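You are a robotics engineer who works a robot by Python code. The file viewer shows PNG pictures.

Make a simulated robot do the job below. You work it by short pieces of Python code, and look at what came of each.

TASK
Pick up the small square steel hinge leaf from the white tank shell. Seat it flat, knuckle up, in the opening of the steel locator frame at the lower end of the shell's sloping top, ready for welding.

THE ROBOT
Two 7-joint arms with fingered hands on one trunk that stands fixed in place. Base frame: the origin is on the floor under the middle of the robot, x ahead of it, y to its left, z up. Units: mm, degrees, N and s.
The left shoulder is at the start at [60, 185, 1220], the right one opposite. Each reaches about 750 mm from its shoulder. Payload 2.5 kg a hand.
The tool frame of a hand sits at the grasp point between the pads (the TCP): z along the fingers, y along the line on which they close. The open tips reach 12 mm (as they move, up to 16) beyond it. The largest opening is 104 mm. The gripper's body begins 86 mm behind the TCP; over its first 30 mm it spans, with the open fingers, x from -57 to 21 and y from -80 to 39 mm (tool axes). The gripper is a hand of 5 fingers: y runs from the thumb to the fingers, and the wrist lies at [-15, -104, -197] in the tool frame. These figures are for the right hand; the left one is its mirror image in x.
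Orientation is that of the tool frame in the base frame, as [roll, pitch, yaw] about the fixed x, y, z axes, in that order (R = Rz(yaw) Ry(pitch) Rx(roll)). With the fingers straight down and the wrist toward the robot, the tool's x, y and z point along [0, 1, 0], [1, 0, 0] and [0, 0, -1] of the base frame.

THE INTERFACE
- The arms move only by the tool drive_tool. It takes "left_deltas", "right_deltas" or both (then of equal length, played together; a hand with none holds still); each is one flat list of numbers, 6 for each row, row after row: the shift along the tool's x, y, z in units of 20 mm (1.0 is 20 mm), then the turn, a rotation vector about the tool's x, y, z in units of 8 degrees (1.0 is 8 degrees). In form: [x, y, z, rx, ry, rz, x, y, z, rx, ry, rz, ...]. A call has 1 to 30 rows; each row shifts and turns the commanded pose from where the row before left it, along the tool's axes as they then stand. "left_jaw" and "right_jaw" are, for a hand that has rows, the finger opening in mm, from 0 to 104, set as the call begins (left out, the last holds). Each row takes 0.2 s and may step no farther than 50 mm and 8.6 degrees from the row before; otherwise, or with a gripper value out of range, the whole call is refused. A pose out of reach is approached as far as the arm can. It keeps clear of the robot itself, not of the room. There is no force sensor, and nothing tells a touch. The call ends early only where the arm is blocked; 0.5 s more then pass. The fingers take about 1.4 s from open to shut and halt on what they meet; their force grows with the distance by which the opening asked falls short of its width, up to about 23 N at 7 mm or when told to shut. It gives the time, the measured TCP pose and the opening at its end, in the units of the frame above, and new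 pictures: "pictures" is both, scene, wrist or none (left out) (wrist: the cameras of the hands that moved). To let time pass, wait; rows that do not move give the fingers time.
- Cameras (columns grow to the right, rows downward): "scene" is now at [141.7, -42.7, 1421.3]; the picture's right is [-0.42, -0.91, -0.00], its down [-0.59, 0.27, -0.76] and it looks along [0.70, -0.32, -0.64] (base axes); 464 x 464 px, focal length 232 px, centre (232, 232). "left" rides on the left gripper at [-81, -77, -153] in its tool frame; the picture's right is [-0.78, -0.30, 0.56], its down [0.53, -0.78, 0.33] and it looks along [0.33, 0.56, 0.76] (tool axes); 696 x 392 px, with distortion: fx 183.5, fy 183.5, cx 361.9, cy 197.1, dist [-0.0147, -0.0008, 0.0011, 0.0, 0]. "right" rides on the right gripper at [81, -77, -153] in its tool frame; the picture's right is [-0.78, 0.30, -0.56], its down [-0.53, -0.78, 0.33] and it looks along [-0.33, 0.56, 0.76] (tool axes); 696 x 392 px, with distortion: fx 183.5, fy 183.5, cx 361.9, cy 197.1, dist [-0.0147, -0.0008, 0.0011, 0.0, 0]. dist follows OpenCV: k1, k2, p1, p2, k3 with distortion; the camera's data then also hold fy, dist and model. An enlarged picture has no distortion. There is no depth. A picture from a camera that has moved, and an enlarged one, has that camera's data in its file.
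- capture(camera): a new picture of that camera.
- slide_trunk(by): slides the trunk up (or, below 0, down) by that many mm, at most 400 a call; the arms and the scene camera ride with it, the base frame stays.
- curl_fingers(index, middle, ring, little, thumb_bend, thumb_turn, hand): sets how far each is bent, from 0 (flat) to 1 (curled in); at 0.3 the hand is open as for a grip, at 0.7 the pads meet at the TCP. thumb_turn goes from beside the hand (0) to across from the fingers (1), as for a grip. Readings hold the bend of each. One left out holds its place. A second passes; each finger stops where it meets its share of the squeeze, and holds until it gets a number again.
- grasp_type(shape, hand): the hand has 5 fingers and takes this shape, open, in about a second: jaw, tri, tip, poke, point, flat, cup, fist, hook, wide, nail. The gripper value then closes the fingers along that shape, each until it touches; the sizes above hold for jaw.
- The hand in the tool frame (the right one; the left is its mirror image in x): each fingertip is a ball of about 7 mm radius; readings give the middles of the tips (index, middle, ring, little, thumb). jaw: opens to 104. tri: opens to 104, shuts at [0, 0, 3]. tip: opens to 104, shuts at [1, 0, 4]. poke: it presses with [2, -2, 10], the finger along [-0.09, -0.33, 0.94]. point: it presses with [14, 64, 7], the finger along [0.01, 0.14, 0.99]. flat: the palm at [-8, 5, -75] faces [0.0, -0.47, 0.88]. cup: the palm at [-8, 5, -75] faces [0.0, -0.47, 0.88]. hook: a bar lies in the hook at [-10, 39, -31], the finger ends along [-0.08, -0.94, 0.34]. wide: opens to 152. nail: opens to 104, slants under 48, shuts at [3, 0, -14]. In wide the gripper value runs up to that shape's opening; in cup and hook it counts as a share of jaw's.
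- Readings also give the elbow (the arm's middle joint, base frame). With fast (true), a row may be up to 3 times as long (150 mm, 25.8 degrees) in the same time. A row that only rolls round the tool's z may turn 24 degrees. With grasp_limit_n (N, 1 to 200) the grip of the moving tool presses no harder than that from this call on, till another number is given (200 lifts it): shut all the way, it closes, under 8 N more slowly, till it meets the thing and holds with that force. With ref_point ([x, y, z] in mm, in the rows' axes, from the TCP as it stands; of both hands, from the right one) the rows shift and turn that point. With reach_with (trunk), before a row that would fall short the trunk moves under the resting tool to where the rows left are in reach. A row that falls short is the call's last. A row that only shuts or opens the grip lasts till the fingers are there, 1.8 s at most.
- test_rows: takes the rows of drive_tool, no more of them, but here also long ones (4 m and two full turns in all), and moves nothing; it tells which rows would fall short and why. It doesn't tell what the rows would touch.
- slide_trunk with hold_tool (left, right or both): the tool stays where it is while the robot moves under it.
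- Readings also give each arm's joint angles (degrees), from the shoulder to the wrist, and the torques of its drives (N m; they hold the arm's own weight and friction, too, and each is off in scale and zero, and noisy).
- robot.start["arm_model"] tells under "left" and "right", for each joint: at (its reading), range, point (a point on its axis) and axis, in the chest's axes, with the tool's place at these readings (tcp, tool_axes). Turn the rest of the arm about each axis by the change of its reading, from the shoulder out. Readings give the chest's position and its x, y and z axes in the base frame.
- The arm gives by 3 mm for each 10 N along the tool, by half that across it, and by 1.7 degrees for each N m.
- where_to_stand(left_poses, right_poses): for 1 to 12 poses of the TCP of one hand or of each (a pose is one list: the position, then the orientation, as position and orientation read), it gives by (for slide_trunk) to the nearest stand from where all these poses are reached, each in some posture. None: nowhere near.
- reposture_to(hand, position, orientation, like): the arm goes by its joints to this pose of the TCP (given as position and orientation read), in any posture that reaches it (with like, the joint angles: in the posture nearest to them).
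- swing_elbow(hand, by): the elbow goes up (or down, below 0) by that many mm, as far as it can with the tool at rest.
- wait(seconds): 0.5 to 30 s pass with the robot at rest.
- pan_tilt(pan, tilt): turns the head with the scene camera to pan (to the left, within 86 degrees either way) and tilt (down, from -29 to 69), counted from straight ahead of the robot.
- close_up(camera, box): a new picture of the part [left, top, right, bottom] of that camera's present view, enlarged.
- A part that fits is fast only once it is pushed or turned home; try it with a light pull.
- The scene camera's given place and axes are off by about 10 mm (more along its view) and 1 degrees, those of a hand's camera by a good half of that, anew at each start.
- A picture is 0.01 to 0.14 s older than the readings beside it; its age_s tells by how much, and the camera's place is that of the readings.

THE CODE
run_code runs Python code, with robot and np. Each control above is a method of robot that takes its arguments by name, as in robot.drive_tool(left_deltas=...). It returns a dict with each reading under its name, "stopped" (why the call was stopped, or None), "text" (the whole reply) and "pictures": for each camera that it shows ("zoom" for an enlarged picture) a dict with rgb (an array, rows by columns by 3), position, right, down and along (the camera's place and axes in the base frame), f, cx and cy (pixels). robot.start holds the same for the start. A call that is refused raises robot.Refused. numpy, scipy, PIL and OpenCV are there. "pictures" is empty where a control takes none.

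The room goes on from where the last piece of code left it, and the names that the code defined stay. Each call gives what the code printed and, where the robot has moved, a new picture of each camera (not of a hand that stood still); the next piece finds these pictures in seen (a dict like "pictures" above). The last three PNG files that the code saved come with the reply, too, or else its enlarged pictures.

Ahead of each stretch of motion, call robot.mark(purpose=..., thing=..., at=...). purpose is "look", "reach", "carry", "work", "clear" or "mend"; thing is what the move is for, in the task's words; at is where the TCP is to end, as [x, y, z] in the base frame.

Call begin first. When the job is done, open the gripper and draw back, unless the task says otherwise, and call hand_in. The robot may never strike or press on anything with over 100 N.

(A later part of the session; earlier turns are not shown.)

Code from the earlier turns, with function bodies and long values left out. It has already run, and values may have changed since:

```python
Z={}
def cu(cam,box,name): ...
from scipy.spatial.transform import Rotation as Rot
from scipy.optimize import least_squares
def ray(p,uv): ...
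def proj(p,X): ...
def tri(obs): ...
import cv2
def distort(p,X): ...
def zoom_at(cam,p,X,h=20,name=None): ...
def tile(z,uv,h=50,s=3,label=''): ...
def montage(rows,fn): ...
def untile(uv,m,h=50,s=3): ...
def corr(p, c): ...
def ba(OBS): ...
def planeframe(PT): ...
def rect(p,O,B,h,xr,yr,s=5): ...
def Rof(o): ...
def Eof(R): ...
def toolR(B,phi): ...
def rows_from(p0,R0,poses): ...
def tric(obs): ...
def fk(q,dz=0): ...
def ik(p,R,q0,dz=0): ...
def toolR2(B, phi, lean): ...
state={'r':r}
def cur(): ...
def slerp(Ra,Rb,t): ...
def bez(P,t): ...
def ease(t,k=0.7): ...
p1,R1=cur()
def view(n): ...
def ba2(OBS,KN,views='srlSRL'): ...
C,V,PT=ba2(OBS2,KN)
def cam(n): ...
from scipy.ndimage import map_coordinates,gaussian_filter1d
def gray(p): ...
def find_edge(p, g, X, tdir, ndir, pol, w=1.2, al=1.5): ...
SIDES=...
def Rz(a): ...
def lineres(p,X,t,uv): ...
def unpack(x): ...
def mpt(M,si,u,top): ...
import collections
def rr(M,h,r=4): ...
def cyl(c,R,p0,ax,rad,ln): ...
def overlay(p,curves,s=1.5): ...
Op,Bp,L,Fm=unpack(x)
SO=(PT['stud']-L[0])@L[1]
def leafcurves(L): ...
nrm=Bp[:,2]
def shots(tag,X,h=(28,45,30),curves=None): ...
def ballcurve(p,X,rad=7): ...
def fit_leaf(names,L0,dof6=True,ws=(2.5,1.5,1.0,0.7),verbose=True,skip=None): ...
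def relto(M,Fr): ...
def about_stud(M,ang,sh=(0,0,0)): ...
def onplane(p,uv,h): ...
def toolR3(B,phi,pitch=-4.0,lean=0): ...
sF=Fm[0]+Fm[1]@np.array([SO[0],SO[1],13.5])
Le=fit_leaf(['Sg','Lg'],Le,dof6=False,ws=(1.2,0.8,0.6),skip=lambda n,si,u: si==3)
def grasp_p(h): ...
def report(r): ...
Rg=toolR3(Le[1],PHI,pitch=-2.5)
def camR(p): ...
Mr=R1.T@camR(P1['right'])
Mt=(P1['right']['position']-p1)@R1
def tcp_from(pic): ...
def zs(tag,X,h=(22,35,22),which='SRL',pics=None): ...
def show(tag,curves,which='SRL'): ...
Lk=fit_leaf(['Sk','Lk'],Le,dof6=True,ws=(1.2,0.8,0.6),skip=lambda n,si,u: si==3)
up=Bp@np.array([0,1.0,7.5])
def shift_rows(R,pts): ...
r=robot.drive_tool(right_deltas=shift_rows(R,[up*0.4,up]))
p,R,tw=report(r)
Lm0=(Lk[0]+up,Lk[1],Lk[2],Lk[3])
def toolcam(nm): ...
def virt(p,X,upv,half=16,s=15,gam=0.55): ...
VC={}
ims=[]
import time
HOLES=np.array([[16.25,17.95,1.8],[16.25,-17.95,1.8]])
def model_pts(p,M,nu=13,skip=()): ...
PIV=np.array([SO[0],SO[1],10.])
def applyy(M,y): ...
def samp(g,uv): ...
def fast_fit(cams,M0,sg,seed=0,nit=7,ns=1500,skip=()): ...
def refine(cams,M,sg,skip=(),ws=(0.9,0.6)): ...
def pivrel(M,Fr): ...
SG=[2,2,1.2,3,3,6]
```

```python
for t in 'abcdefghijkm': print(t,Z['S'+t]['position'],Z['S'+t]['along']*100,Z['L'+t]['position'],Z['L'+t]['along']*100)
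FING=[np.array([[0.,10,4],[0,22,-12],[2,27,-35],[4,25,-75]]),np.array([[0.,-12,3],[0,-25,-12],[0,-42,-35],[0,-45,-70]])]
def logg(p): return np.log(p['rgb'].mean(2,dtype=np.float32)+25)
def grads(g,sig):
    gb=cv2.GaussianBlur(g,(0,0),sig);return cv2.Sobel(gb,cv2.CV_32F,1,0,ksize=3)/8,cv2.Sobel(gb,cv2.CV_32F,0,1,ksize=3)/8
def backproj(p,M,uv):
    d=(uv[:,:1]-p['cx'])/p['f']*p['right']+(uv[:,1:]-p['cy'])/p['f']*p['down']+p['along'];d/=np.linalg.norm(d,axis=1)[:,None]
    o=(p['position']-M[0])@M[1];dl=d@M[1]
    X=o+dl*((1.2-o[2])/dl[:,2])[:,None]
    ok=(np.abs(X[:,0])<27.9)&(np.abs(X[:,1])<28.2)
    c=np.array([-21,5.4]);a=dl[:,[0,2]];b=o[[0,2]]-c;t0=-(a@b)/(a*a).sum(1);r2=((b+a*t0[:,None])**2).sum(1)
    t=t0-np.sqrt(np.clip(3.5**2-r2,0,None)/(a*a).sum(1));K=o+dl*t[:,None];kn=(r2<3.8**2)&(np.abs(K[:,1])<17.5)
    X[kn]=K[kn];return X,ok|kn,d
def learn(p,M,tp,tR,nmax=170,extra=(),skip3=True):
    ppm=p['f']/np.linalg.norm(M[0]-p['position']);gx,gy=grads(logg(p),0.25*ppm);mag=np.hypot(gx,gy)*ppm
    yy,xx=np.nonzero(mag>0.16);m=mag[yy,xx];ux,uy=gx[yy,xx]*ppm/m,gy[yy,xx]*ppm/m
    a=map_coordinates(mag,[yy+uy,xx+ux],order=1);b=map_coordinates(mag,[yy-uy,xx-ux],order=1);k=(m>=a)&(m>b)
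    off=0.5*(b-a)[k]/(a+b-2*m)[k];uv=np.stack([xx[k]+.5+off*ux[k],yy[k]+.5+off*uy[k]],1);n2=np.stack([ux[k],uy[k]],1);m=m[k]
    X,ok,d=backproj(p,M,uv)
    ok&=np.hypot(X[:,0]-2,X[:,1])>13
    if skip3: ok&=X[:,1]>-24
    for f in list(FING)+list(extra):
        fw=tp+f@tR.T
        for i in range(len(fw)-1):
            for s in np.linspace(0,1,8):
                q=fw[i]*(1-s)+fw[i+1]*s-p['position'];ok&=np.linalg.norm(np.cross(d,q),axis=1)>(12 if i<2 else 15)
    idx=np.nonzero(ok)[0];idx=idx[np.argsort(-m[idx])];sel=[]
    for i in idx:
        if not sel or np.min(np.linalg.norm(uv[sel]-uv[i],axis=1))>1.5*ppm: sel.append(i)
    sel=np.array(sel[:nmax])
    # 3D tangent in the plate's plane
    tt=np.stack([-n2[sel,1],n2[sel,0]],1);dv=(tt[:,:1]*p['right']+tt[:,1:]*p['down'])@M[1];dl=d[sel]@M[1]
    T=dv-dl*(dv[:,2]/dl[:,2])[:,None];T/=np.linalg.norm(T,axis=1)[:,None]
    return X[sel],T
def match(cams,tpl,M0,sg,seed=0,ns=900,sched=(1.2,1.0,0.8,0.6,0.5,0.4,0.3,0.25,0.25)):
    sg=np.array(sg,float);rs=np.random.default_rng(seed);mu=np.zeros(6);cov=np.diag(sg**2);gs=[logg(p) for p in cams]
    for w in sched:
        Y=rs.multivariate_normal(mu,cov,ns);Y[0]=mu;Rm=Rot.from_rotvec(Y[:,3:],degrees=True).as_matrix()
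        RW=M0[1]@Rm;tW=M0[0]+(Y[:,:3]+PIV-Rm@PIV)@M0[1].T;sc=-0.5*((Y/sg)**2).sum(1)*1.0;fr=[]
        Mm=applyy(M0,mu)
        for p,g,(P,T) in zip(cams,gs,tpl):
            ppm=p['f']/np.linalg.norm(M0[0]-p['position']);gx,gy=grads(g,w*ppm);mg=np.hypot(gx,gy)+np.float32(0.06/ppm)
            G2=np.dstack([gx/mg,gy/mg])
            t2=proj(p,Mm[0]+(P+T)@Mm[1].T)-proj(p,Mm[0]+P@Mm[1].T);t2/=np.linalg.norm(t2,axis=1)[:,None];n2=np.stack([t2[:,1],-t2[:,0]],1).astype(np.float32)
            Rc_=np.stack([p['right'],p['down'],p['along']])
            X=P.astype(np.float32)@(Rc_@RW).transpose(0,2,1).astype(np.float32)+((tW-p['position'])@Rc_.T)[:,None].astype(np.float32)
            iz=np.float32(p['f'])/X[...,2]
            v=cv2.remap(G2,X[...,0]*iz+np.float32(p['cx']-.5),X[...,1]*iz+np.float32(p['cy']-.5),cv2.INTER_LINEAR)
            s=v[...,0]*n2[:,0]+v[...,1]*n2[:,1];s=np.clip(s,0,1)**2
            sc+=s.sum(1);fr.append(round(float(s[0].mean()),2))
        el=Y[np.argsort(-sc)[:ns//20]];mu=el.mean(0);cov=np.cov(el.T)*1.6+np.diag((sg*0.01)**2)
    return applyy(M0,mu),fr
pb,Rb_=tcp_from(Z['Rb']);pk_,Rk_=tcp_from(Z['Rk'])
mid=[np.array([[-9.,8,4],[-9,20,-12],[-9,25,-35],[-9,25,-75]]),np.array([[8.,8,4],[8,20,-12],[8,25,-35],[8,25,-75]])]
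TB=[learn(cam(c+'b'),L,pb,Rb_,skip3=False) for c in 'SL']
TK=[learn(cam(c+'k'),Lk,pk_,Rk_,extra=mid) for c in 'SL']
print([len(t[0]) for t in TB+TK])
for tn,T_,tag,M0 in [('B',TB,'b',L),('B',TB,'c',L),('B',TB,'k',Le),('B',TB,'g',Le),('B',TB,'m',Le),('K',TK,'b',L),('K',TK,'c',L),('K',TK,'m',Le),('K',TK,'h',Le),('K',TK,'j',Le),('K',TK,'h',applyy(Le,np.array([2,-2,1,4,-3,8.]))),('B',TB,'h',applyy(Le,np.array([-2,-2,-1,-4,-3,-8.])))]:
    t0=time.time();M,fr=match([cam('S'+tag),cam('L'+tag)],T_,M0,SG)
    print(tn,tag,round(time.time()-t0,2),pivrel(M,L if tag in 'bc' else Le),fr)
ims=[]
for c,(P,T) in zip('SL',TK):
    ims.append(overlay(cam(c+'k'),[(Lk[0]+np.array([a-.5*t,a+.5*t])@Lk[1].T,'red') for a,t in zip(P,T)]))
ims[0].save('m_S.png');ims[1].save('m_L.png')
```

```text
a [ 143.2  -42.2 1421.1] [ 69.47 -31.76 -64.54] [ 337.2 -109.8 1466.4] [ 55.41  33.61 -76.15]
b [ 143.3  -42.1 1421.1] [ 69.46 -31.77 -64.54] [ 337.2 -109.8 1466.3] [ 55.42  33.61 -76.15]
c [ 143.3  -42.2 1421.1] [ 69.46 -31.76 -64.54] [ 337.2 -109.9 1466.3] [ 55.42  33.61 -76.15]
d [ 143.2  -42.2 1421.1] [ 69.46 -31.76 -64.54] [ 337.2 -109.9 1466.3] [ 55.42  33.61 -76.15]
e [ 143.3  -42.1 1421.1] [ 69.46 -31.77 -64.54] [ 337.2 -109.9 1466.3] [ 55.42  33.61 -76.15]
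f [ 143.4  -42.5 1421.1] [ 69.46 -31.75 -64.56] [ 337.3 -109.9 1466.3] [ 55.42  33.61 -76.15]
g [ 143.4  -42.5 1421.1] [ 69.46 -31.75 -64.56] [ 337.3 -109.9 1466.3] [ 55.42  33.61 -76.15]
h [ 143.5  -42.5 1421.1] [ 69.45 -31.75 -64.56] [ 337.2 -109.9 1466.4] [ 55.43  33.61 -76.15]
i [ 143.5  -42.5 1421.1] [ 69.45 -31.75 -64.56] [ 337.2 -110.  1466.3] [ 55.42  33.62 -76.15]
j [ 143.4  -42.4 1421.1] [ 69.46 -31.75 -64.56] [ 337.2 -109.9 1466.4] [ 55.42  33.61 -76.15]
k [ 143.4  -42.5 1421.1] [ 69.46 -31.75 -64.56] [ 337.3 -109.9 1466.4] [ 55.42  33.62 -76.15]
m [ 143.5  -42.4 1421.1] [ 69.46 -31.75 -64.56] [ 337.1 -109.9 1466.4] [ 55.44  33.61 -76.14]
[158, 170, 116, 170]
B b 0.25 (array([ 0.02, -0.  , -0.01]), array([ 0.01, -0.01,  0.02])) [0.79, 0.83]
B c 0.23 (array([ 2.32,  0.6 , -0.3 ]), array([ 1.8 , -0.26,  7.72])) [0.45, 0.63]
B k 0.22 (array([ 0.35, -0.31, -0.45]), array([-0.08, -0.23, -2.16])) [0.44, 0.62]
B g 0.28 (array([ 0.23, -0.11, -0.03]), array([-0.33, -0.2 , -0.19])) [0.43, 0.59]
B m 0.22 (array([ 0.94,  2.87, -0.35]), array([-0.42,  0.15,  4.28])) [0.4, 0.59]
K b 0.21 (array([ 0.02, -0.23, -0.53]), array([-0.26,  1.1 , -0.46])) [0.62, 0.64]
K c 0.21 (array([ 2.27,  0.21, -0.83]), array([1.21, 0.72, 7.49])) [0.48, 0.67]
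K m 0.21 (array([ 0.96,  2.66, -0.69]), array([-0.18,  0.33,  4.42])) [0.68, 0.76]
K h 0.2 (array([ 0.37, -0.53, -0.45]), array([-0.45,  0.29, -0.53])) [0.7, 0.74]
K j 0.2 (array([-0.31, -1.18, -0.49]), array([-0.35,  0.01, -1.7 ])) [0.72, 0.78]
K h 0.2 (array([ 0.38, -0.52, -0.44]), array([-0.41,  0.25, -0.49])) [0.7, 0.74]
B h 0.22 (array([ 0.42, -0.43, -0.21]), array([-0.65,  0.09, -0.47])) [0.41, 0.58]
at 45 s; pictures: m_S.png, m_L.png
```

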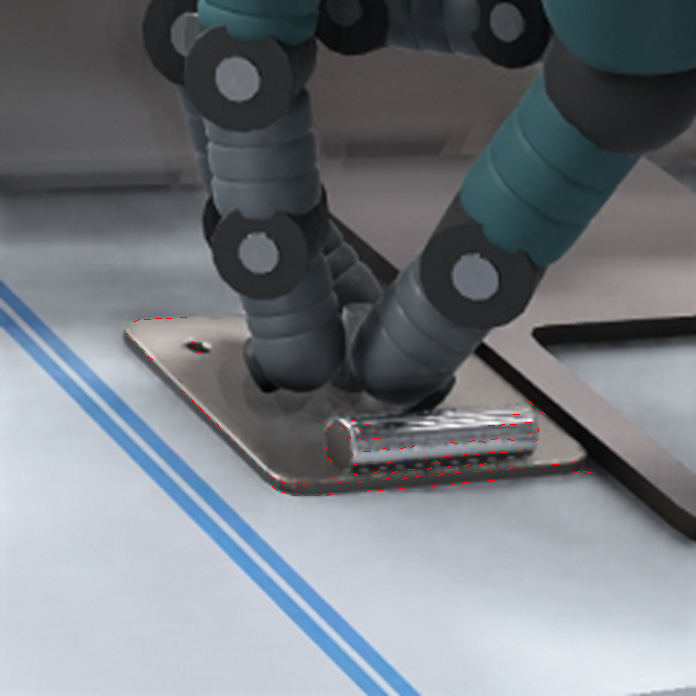

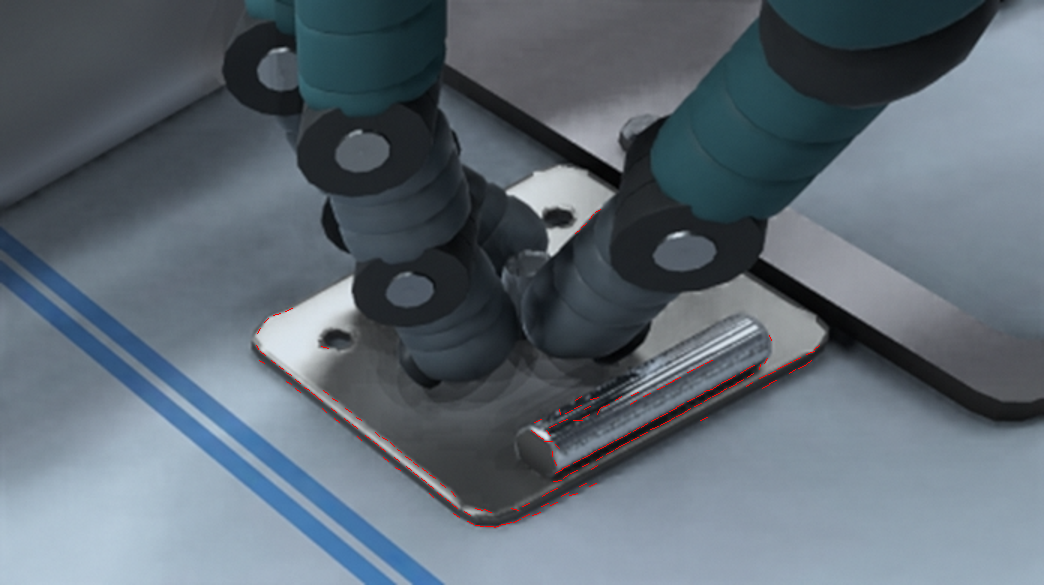

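```python
def flat(M):
    a,b=relto(M,(Op,Bp));s=(M[0]+M[1]@np.array([SO[0],SO[1],2])-Op)@Bp;R=Bp@Rz(b[2])
    return (Op+Bp@np.array([s[0],s[1],0])-R@np.array([SO[0],SO[1],0]),R,M[2],M[3])
PICS={cm:robot.capture(camera=cm)['pictures'][cm] for cm in ['scene','right','left']}
zs('n',Le[0]+8*nrm)
Ln,fr=match([cam('Sn'),cam('Ln')],TB,Le,[2,2,.3,.3,.3,6]);Ln=flat(Ln);print(relto(Ln,Fm),fr)
pr_,_=cur();pc_,_=tcp_from(PICS['right']);print(pr_,pc_)
pc=(pr_+pc_)/2+np.array([0,-0.8,0]);Rc=Rof([171.1,-15.0,131.2])
PHI,LEAN=30,3
Rg=toolR3(Ln[1],PHI,pitch=-2.5,lean=LEAN)
STUD=np.array([-0.1,0.0,3.3])
def grasp_p(h): return Ln[0]+Ln[1]@np.array([SO[0],SO[1],h])-Rg@STUD
def go(poses,**kw):
    global pc,Rc
    r=robot.drive_tool(right_deltas=rows_from(pc,Rc,poses),**kw);state['r']=r;pc,Rc=poses[-1];return r
robot.mark(purpose="mend",thing="steel hinge leaf",at=[float(v) for v in grasp_p(10.4)])
top=grasp_p(35)
print(robot.test_rows(right_deltas=rows_from(pc,Rc,[(top,Rg),(grasp_p(10),Rg)]))['text'].split('\n')[0])
r=go([(bez([pc,pc+10*nrm,top],t),slerp(Rc,Rg,t)) for t in (0.3,0.7,1)])
r=robot.grasp_type(shape='tip',hand='right')
r=go([(grasp_p(h),Rg) for h in (34,32.5,30.5,28,25,22,20,19)],right_jaw=10,grasp_limit_n=5)
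def report(r):
    for k in ['clock','stopped','right_position','right_orientation','right_opening','right_bend','right_fingertips','right_joint angles']: print(k,r[k] if k!='right_fingertips' else [r[k][i] for i in (0,4)])
    p,R=np.array(r['right_position']),Rof(r['right_orientation'])
    return p,R,p+np.array(r['right_fingertips'])[[0,4]]@R.T
p,R,tw=report(r);print(pc,Eof(Rc))
PICS={cm:robot.capture(camera=cm)['pictures'][cm] for cm in ['scene','right','left']}
print(tcp_from(PICS['right'])[0])
zs('o',Ln[0]+10*nrm)
RAD=[6.7,7.6]
twc=pc+np.array(r['right_fingertips'])[[0,4]]@Rc.T
show('o',lambda p:leafcurves(Ln)+[(ballcurve(p,t,a),'yellow') for t,a in zip(twc,RAD)])
```

```text
(array([17.37, 68.03,  0.  ]), array([0. , 0. , 6.4])) [0.41, 0.58]
[ 551.3 -224.6 1123.8] [ 551.69 -225.11 1123.3 ]
every row is in reach
clock 49.4
stopped None
right_position [556.2, -223.5, 1123.0]
right_orientation [170.4, -11.6, 132.8]
right_opening 11.0
right_bend [0.66, 0.93, 0.95, 0.96, 0.65, 1.0]
right_fingertips [[1.4, 10.4, 3.6], [0.3, -13.0, 2.6]]
right_joint angles [-61.8, 130.1, 57.3, 66.3, 147.7, -55.1, -39.7]
[ 554.95 -224.86 1124.12] [170.37 -11.58 132.57]
[ 555.57 -224.1  1124.23]
at 49 s; pictures: scene, right, m_S.png, m_R.png, m_L.png
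```

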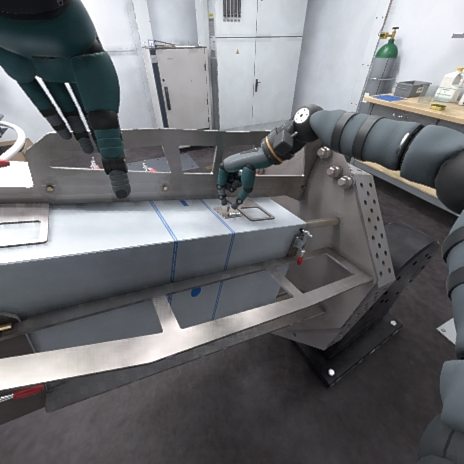

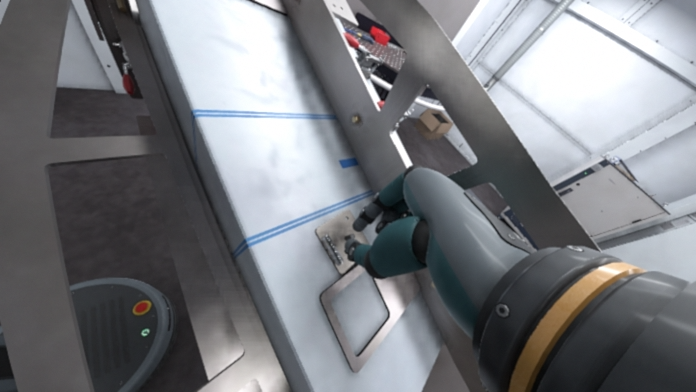

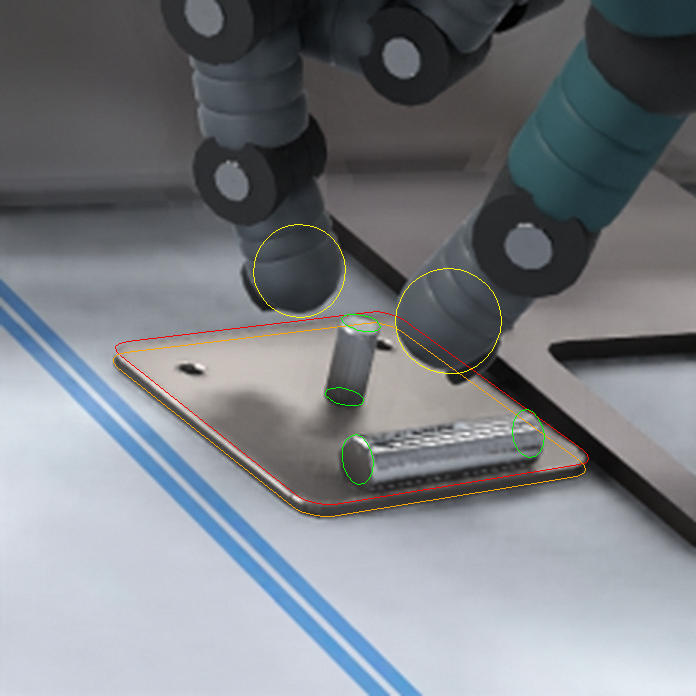

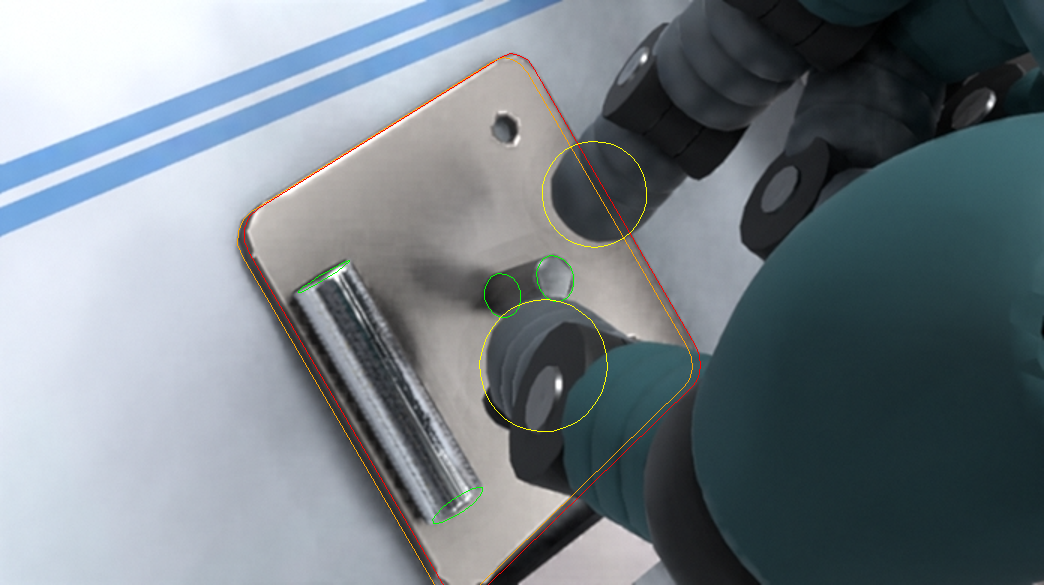

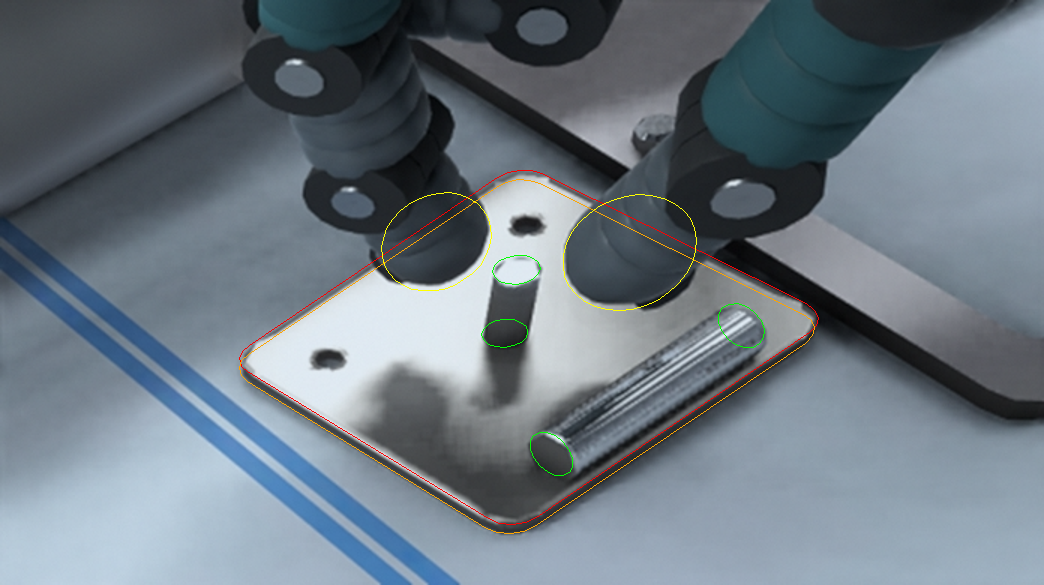

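```python
TR=learn(cam('R1'),L,p1,R1,skip3=True,nmax=200)
TA=[learn(cam(c+'1'),L,p1+500*nrm+np.array([500,0,0]),R1,skip3=True,nmax=200) for c in 'sl']
def reg(nm,M,tpl):
    p=cam(nm);Ma,fr=match([p],[tpl],M,[1.2,1.2,1.2,.02,.02,.02],sched=(.8,.6,.5,.4,.3,.25,.2,.2,.2))
    q=dict(p);d=(Ma[0]+Ma[1]@PIV)-(M[0]+M[1]@PIV);q['position']=p['position']-d
    return q,d@Bp,fr
def fit_balls(cams,tw0,R,rad0=(6.7,7.6),fixr=False):
    out=[];pts=[]
    for j,(X,ax) in enumerate(zip(tw0,[R@np.array([0,-0.5,0.86]),R@np.array([0,0.55,0.83])])):
        x=np.append(X,rad0[j]);back=R@np.array([0,0.86,0.5]) if j==0 else R@np.array([0,-0.83,0.55])
        for w in (1.6,0.9,0.6):
            E=[]
            for ci,p in enumerate(cams):
                g=logg(p);cv=ballcurve(p,x[:3],1.0)[:-1]-x[:3]
                cv=np.vstack([cv,(cv+np.roll(cv,1,0))/np.linalg.norm(cv+np.roll(cv,1,0),axis=1)[:,None]])
                for u in cv:
                    if u@ax<-0.05 or u@back>0.45: continue
                    s=np.linspace(-w-.3,w+.3,61);pr=samp(g,proj(p,x[:3]+(x[3]+s[:,None])*u)[None])[0]
                    d=gaussian_filter1d(pr,0.12/(s[1]-s[0]),order=1,mode='nearest')/(s[1]-s[0]);i=d.argmax()
                    if abs(s[i])<w and d[i]>0.25:
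                        Q=x[:3]+(x[3]+s[i])*u;dd=Q-p['position'];E.append((p['position'],dd/np.linalg.norm(dd),ci,Q))
            o=np.array([e[0] for e in E]);dd=np.array([e[1] for e in E])
            s=least_squares(lambda y:np.append(np.linalg.norm(np.cross(y[:3]-o,dd),axis=1)-y[3],(y[3]-rad0[j])*(10 if fixr else 0.3)),x,loss='cauchy',f_scale=0.15);x=s.x
        print('ball',j,'r',round(x[3],2),'n',collections.Counter(e[2] for e,f in zip(E,s.fun) if abs(f)<.25),'med',round(np.median(np.abs(s.fun)),2))
        out.append(x);pts.append(E)
    return np.array(out),pts
def measure(tag,M,tw0):
    Mo,fr=match([cam('S'+tag),cam('L'+tag)],TA,M,[1,1,.3,.2,.2,3]);Mo=flat(Mo);print('leaf',relto(Mo,Fm),fr)
    cams=[]
    for c,tp_ in zip('SRL',[TA[0],TR,TA[1]]):
        q,d,fr=reg(c+tag,Mo,tp_);cams.append(q);print(c,d,fr)
    X,pts=fit_balls(cams,tw0,Rc)
    s0=Mo[0]+Mo[1]@np.array([SO[0],SO[1],0]);Rf=toolR(Mo[1],0);yv=Rc[:,1]-nrm*(Rc[:,1]@nrm);yv/=np.linalg.norm(yv);xv=np.cross(yv,-nrm)
    A=np.stack([xv,yv,nrm],1);print('balls rel. stud base (lateral x, along y, height)\n',(X[:,:3]-s0)@A)
    for c,q in zip('SRL',cams):
        overlay(q,leafcurves(Mo)+[(ballcurve(q,b[:3],b[3]),'yellow') for b in X],s=1.5).save('m_'+c+'.png')
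    return Mo,X,A,cams
Lo,Xo,A,cams_o=measure('o',Ln,twc)
```

```text
leaf (array([17.22, 67.89, -0.  ]), array([0.  , 0.  , 6.13])) [0.5, 0.68]
S [-0.16  0.52 -0.34] [0.51]
R [-0.13  0.52  0.31] [0.64]
L [-0.1   0.11 -0.15] [0.69]
ball 0 r 6.64 n Counter({1: 33, 2: 25, 0: 23}) med 0.06
ball 1 r 7.63 n Counter({2: 25, 1: 17, 0: 13}) med 0.08
balls rel. stud base (lateral x, along y, height)
 [[  0.51  11.25  19.6 ]
 [  0.   -12.86  20.1 ]]
at 49 s; pictures: m_S.png, m_R.png, m_L.png
```

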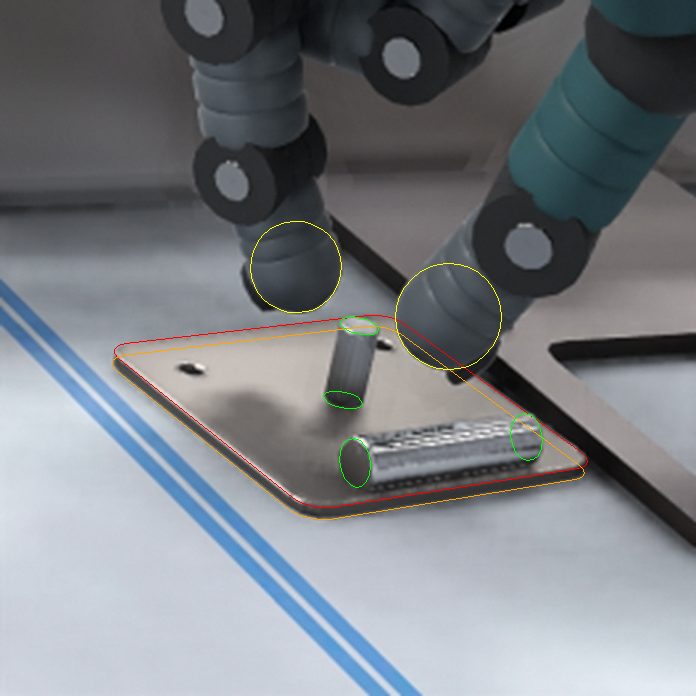

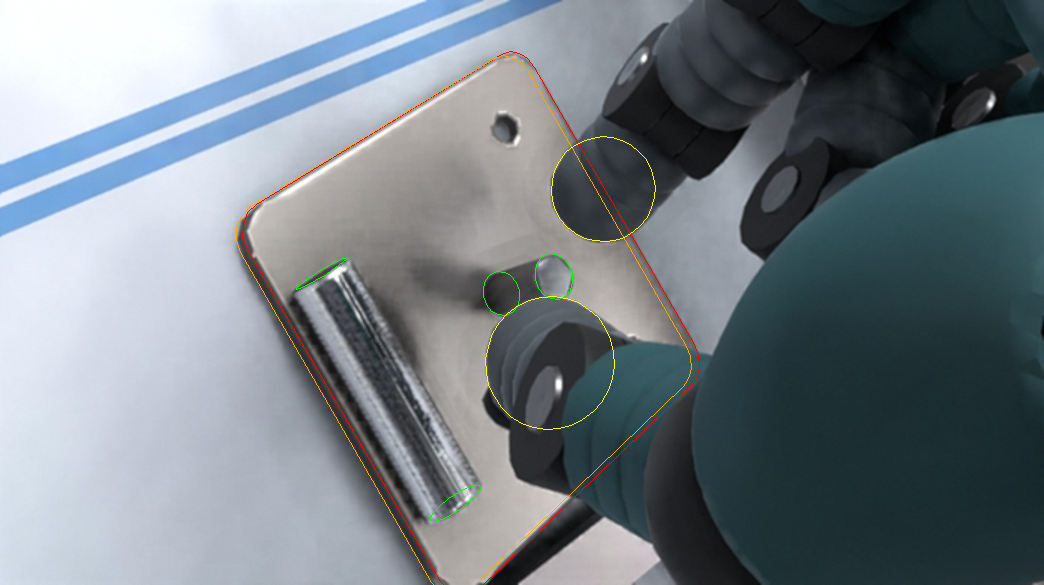

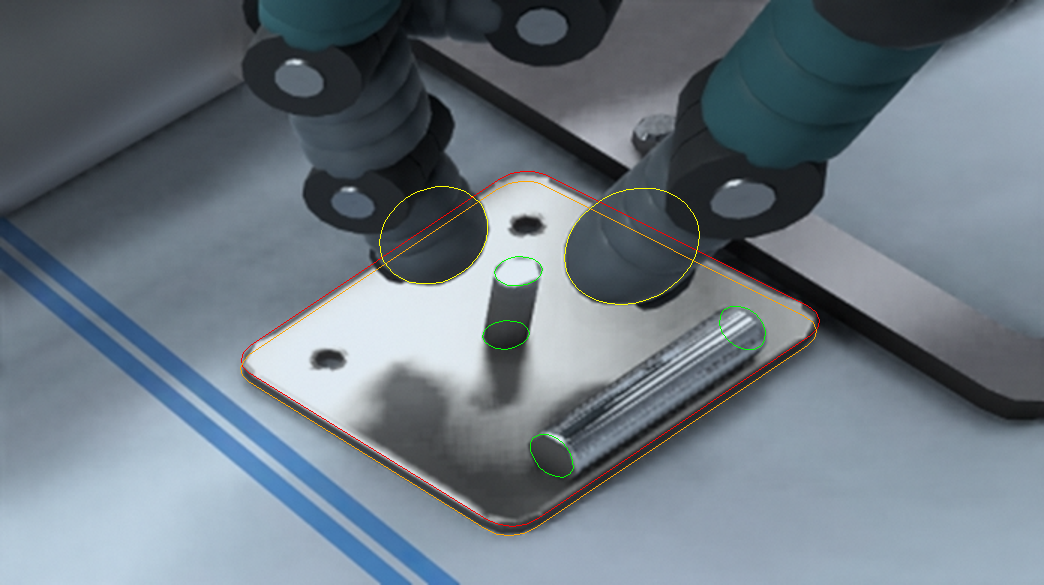

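```python
Rsave=Rc
Rc=Rof([168.9,6.2,147.3])
Lb_,Xb,Ab,cb=measure('b',L,np.array([525.2,-169.9,1136.4])+np.array([[0.1,14.8,4.0],[-0.4,-15.6,2.7]])@Rc.T)
twc0=np.array([524.6,-168.0,1133.0])+np.array([[0.6,7.2,3.8],[-0.4,-10.5,2.6]])@Rc.T
Lc0=applyy(L,np.array([2.3,.4,0,0,0,7.6]))
Lc_,Xc,Ac,cc=measure('c',Lc0,twc0)
print('ball shift b->c',(Xc[:,:3]-Xb[:,:3])@Ab,'stud shift',((Lc_[0]+Lc_[1]@PIV)-(Lb_[0]+Lb_[1]@PIV))@Ab)
for nm,tp_,M0 in [('Sc',TA[0],Lc0),('Rc',TR,Lc0),('Lc',TA[1],Lc0),('Sd',TA[0],applyy(Lc0,np.array([1,0,0,0,0,5.]))),('Rd',TR,applyy(Lc0,np.array([1,0,0,0,0,7.])))]:
    M,fr=match([cam(nm)],[tp_],M0,[1.5,1.5,.02,.02,.02,4]);print(nm,((M[0]+M[1]@PIV)-(L[0]+L[1]@PIV))@Ab,pivrel(M,L)[1],fr)
Rc=Rsave
```

```text
leaf (array([ -7.14, 125.94,   0.  ]), array([-0.  ,  0.  , -6.03])) [0.64, 0.68]
S [ 0.16  0.06 -0.27] [0.66]
R [-0.03  1.17  0.34] [0.62]
L [-0.01 -0.23 -0.27] [0.69]
ball 0 r 6.61 n Counter({1: 30, 2: 29, 0: 25}) med 0.06
ball 1 r 7.74 n Counter({2: 28, 0: 24, 1: 24}) med 0.07
balls rel. stud base (lateral x, along y, height)
 [[ -0.57  14.83  14.51]
 [ -1.06 -14.77  16.01]]
leaf (array([ -5.04, 125.77,  -0.  ]), array([-0.  ,  0.  ,  1.28])) [0.39, 0.62]
S [-1.31  0.16  0.37] [0.36]
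R [-1.24  1.14 -0.62] [0.38]
L [-0.03 -0.06 -0.22] [0.64]
ball 0 r 6.38 n Counter({1: 21, 2: 8, 0: 6}) med 0.11
ball 1 r 7.46 n Counter({0: 18, 2: 15, 1: 8}) med 0.14
balls rel. stud base (lateral x, along y, height)
 [[ 1.58  7.43  9.79]
 [ 2.23 -8.17 11.76]]
ball shift b->c [[ 0.48 -6.11 -4.72]
 [ 1.63  7.9  -4.25]] stud shift [-1.66  1.3  -0.  ]
Sc [-0.66  1.47 -0.  ] [-0.   -0.    3.29] [0.58]
Rc [-0.09  0.75 -0.  ] [ 0.   -0.    5.13] [0.56]
Lc [-1.44  1.31 -0.  ] [-0.    0.    7.76] [0.64]
Sd [-1.98  1.85  0.  ] [-0.    0.   11.89] [0.54]
Rd [-1.88  1.41 -0.  ] [-0.   -0.   13.38] [0.55]
at 49 s; pictures: m_S.png, m_R.png, m_L.png
```

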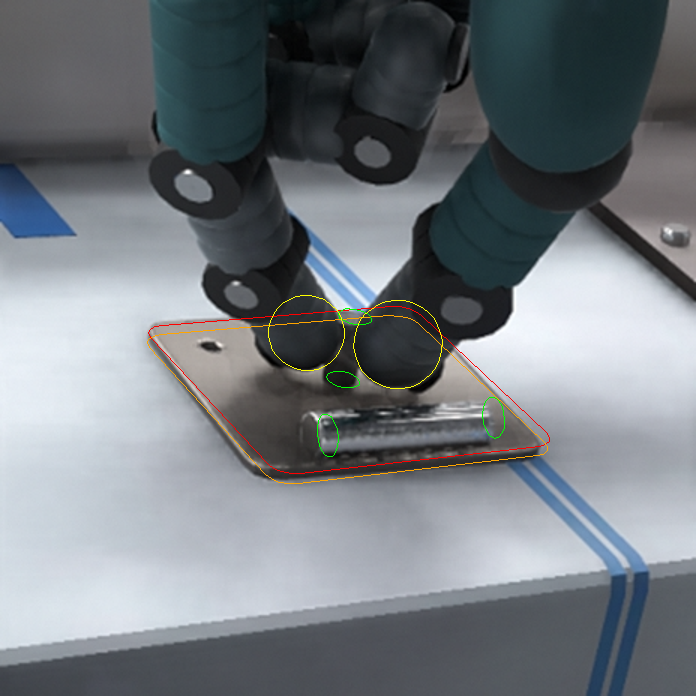

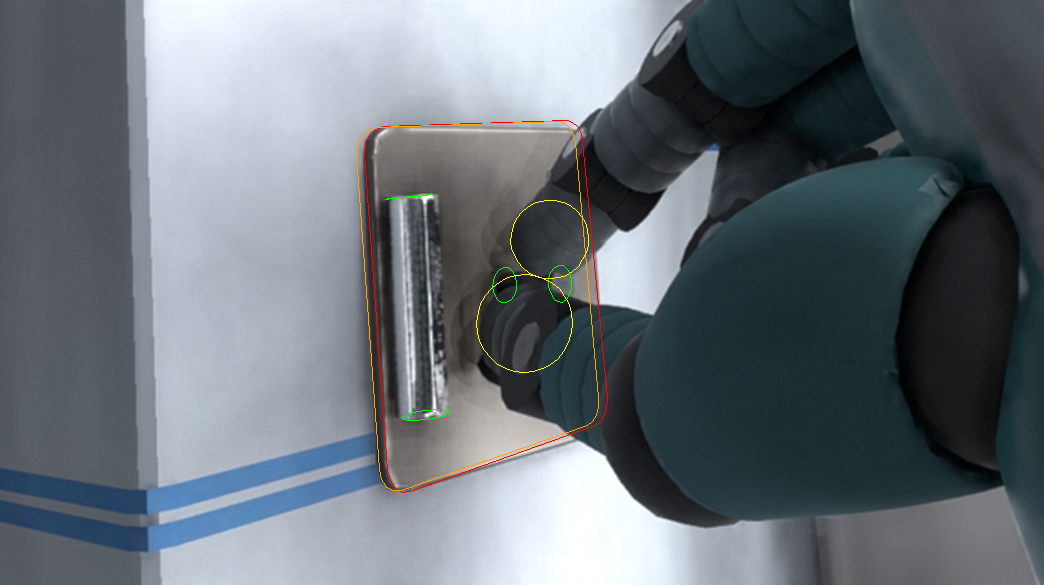

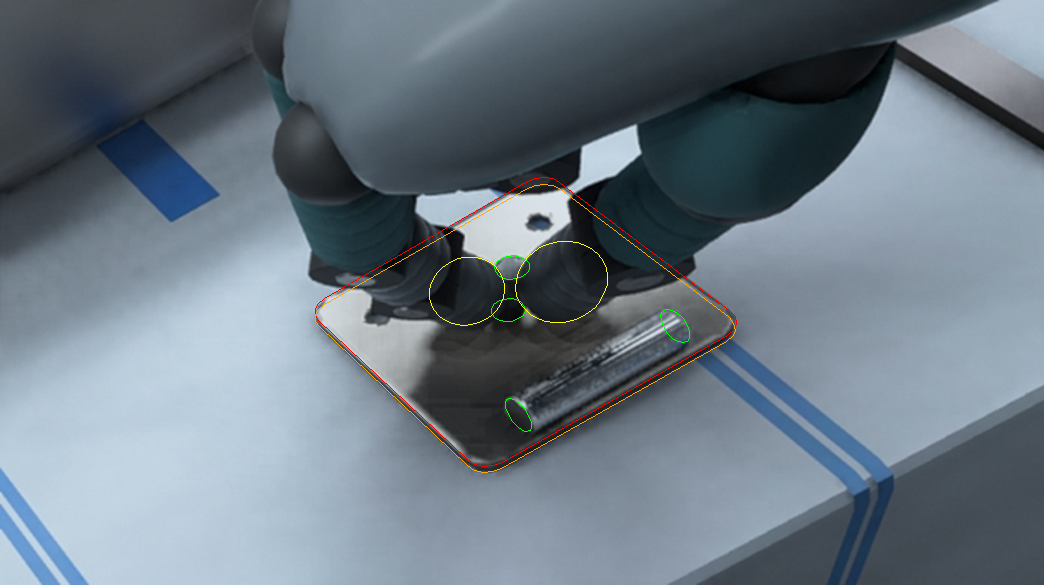

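```python
d=A@np.array([-0.65,0.3,-9.45])
pa=pc.copy()
r=go([(pa+d*np.array(f),Rc) for f in (0.4,0.8,1.0)])
p,R,tw=report(r)
PICS={cm:robot.capture(camera=cm)['pictures'][cm] for cm in ['scene','right','left']}
zs('p',Lo[0]+8*nrm)
Lp,Xp,A,cams_p=measure('p',Lo,Xo[:,:3]+d)
```

```text
clock 50.2
stopped None
right_position [553.8, -222.7, 1114.9]
right_orientation [170.3, -11.5, 132.8]
right_opening 10.3
right_bend [0.65, 0.93, 0.95, 0.96, 0.66, 1.0]
right_fingertips [[0.7, 11.8, 4.4], [0.3, -13.0, 2.6]]
right_joint angles [-62.6, 129.7, 57.2, 67.5, 147.5, -53.6, -39.9]
leaf (array([17.61, 67.76, -0.  ]), array([-0.  , -0.  ,  6.18])) [0.51, 0.67]
S [-0.57  0.69 -0.3 ] [0.52]
R [-0.27  0.91  0.81] [0.58]
L [-0.16  0.08 -0.31] [0.67]
ball 0 r 6.69 n Counter({0: 24, 1: 24, 2: 22}) med 0.04
ball 1 r 7.72 n Counter({2: 23, 0: 20, 1: 13}) med 0.07
balls rel. stud base (lateral x, along y, height)
 [[  0.08  11.8   11.3 ]
 [ -0.44 -12.37  11.47]]
at 52 s; pictures: scene, right, m_S.png, m_R.png, m_L.png
```

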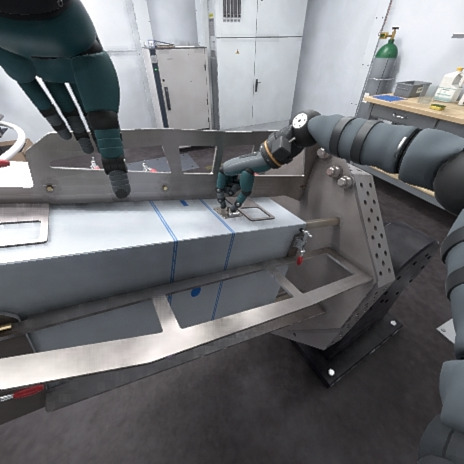

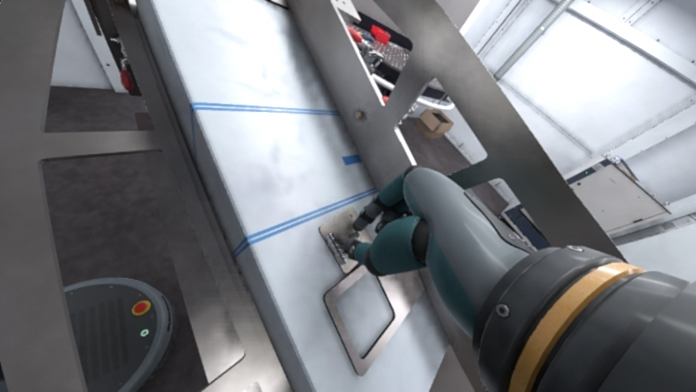

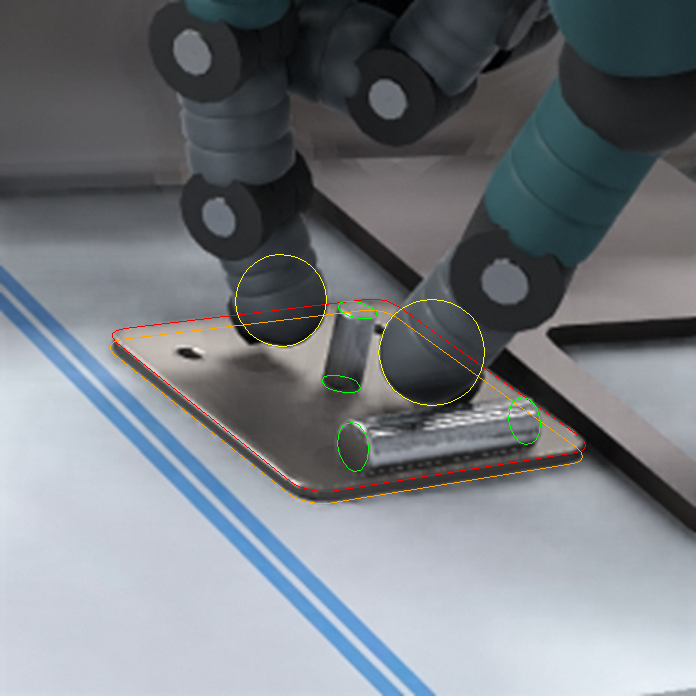

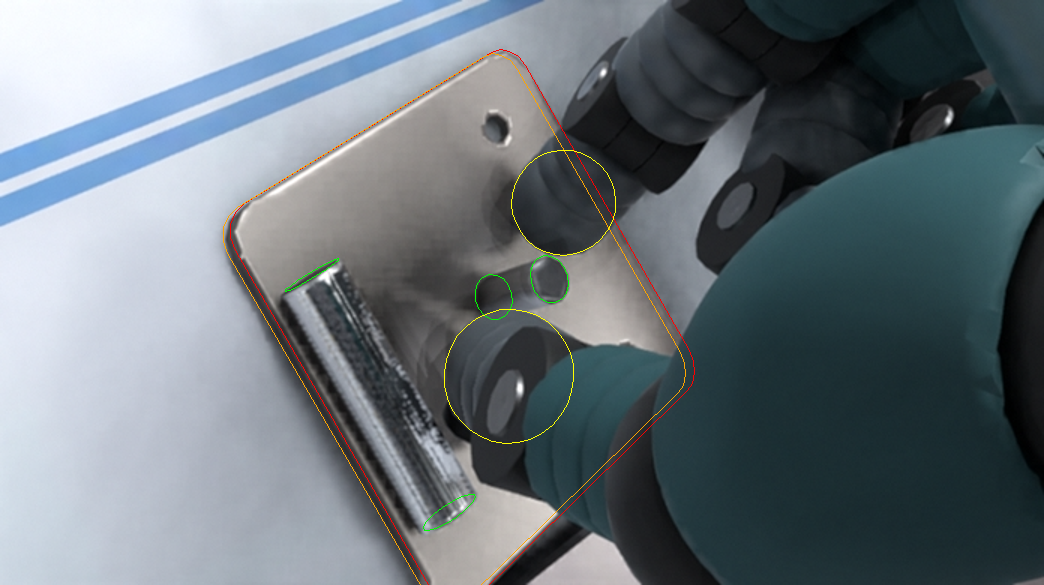

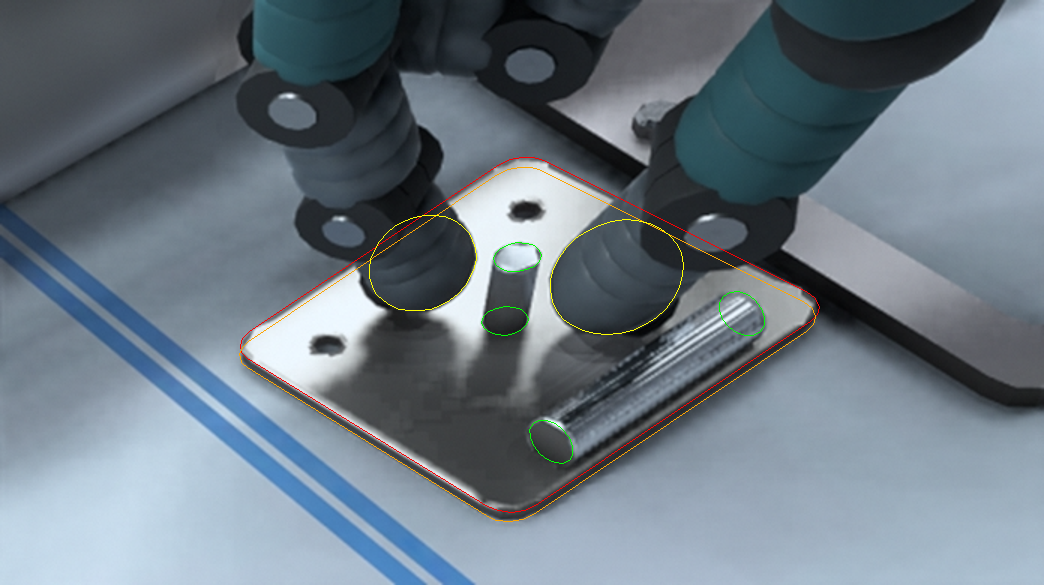

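```python
d=A@np.array([-0.2,-0.15,-0.95])
r=go([(pc+d,Rc)])
p,R,tw=report(r)
PICS={cm:robot.capture(camera=cm)['pictures'][cm] for cm in ['scene','right','left']}
zs('q',Lo[0]+8*nrm)
Lq,Xq,A,cams_q=measure('q',Lp,Xp[:,:3]+d)
# the opening, measured again in the same fixed cameras
zs('qf',Fm[0],h=(28,35,35),which='SL')
for nm in ['Sqf','Lqf']:
    p_=cam(nm);g=gray(p_);out={}
    for si in range(4):
        v=[]
        for u in np.linspace(-21,21,9):
            X,t,nn=mpt(Fm,si,u,1);vis=(p_['position']-X)@nn<0
            uv=find_edge(p_,g,X,t,nn,1 if vis else 0,1.2)
            if uv is not None:
                o,dd=ray(p_,uv);Q=o+dd*((X-o)@nrm)/(dd@nrm);v.append((Q-X)@nn)
        out[si]=(len(v),round(float(np.median(v)),2) if v else None)
    print(nm,out)
```

```text
clock 56.4
stopped None
right_position [553.3, -222.8, 1115.1]
right_orientation [170.3, -11.5, 132.8]
right_opening 9.7
right_bend [0.65, 0.93, 0.95, 0.96, 0.66, 1.0]
right_fingertips [[0.7, 11.8, 4.4], [0.3, -13.0, 2.6]]
right_joint angles [-62.7, 129.8, 57.2, 67.4, 147.5, -53.6, -39.8]
leaf (array([17.37, 67.52, -0.  ]), array([-0.  , -0.  ,  5.98])) [0.48, 0.66]
S [ 0.11  0.12 -0.63] [0.49]
R [-1.4   0.04 -0.8 ] [0.57]
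L [-0.23  0.19 -0.09] [0.66]
ball 0 r 6.72 n Counter({0: 24, 1: 21, 2: 20}) med 0.07
ball 1 r 7.72 n Counter({2: 20, 0: 19, 1: 12}) med 0.06
balls rel. stud base (lateral x, along y, height)
 [[  0.75  12.12  10.68]
 [  0.02 -12.63  11.58]]
Sqf {0: (9, -0.51), 1: (9, 0.48), 2: (4, 0.39), 3: (9, -0.34)}
Lqf {0: (1, -0.03), 1: (8, 0.0), 2: (6, -0.23), 3: (9, 0.43)}
at 61 s; pictures: scene, m_S.png, m_R.png, m_L.png
```

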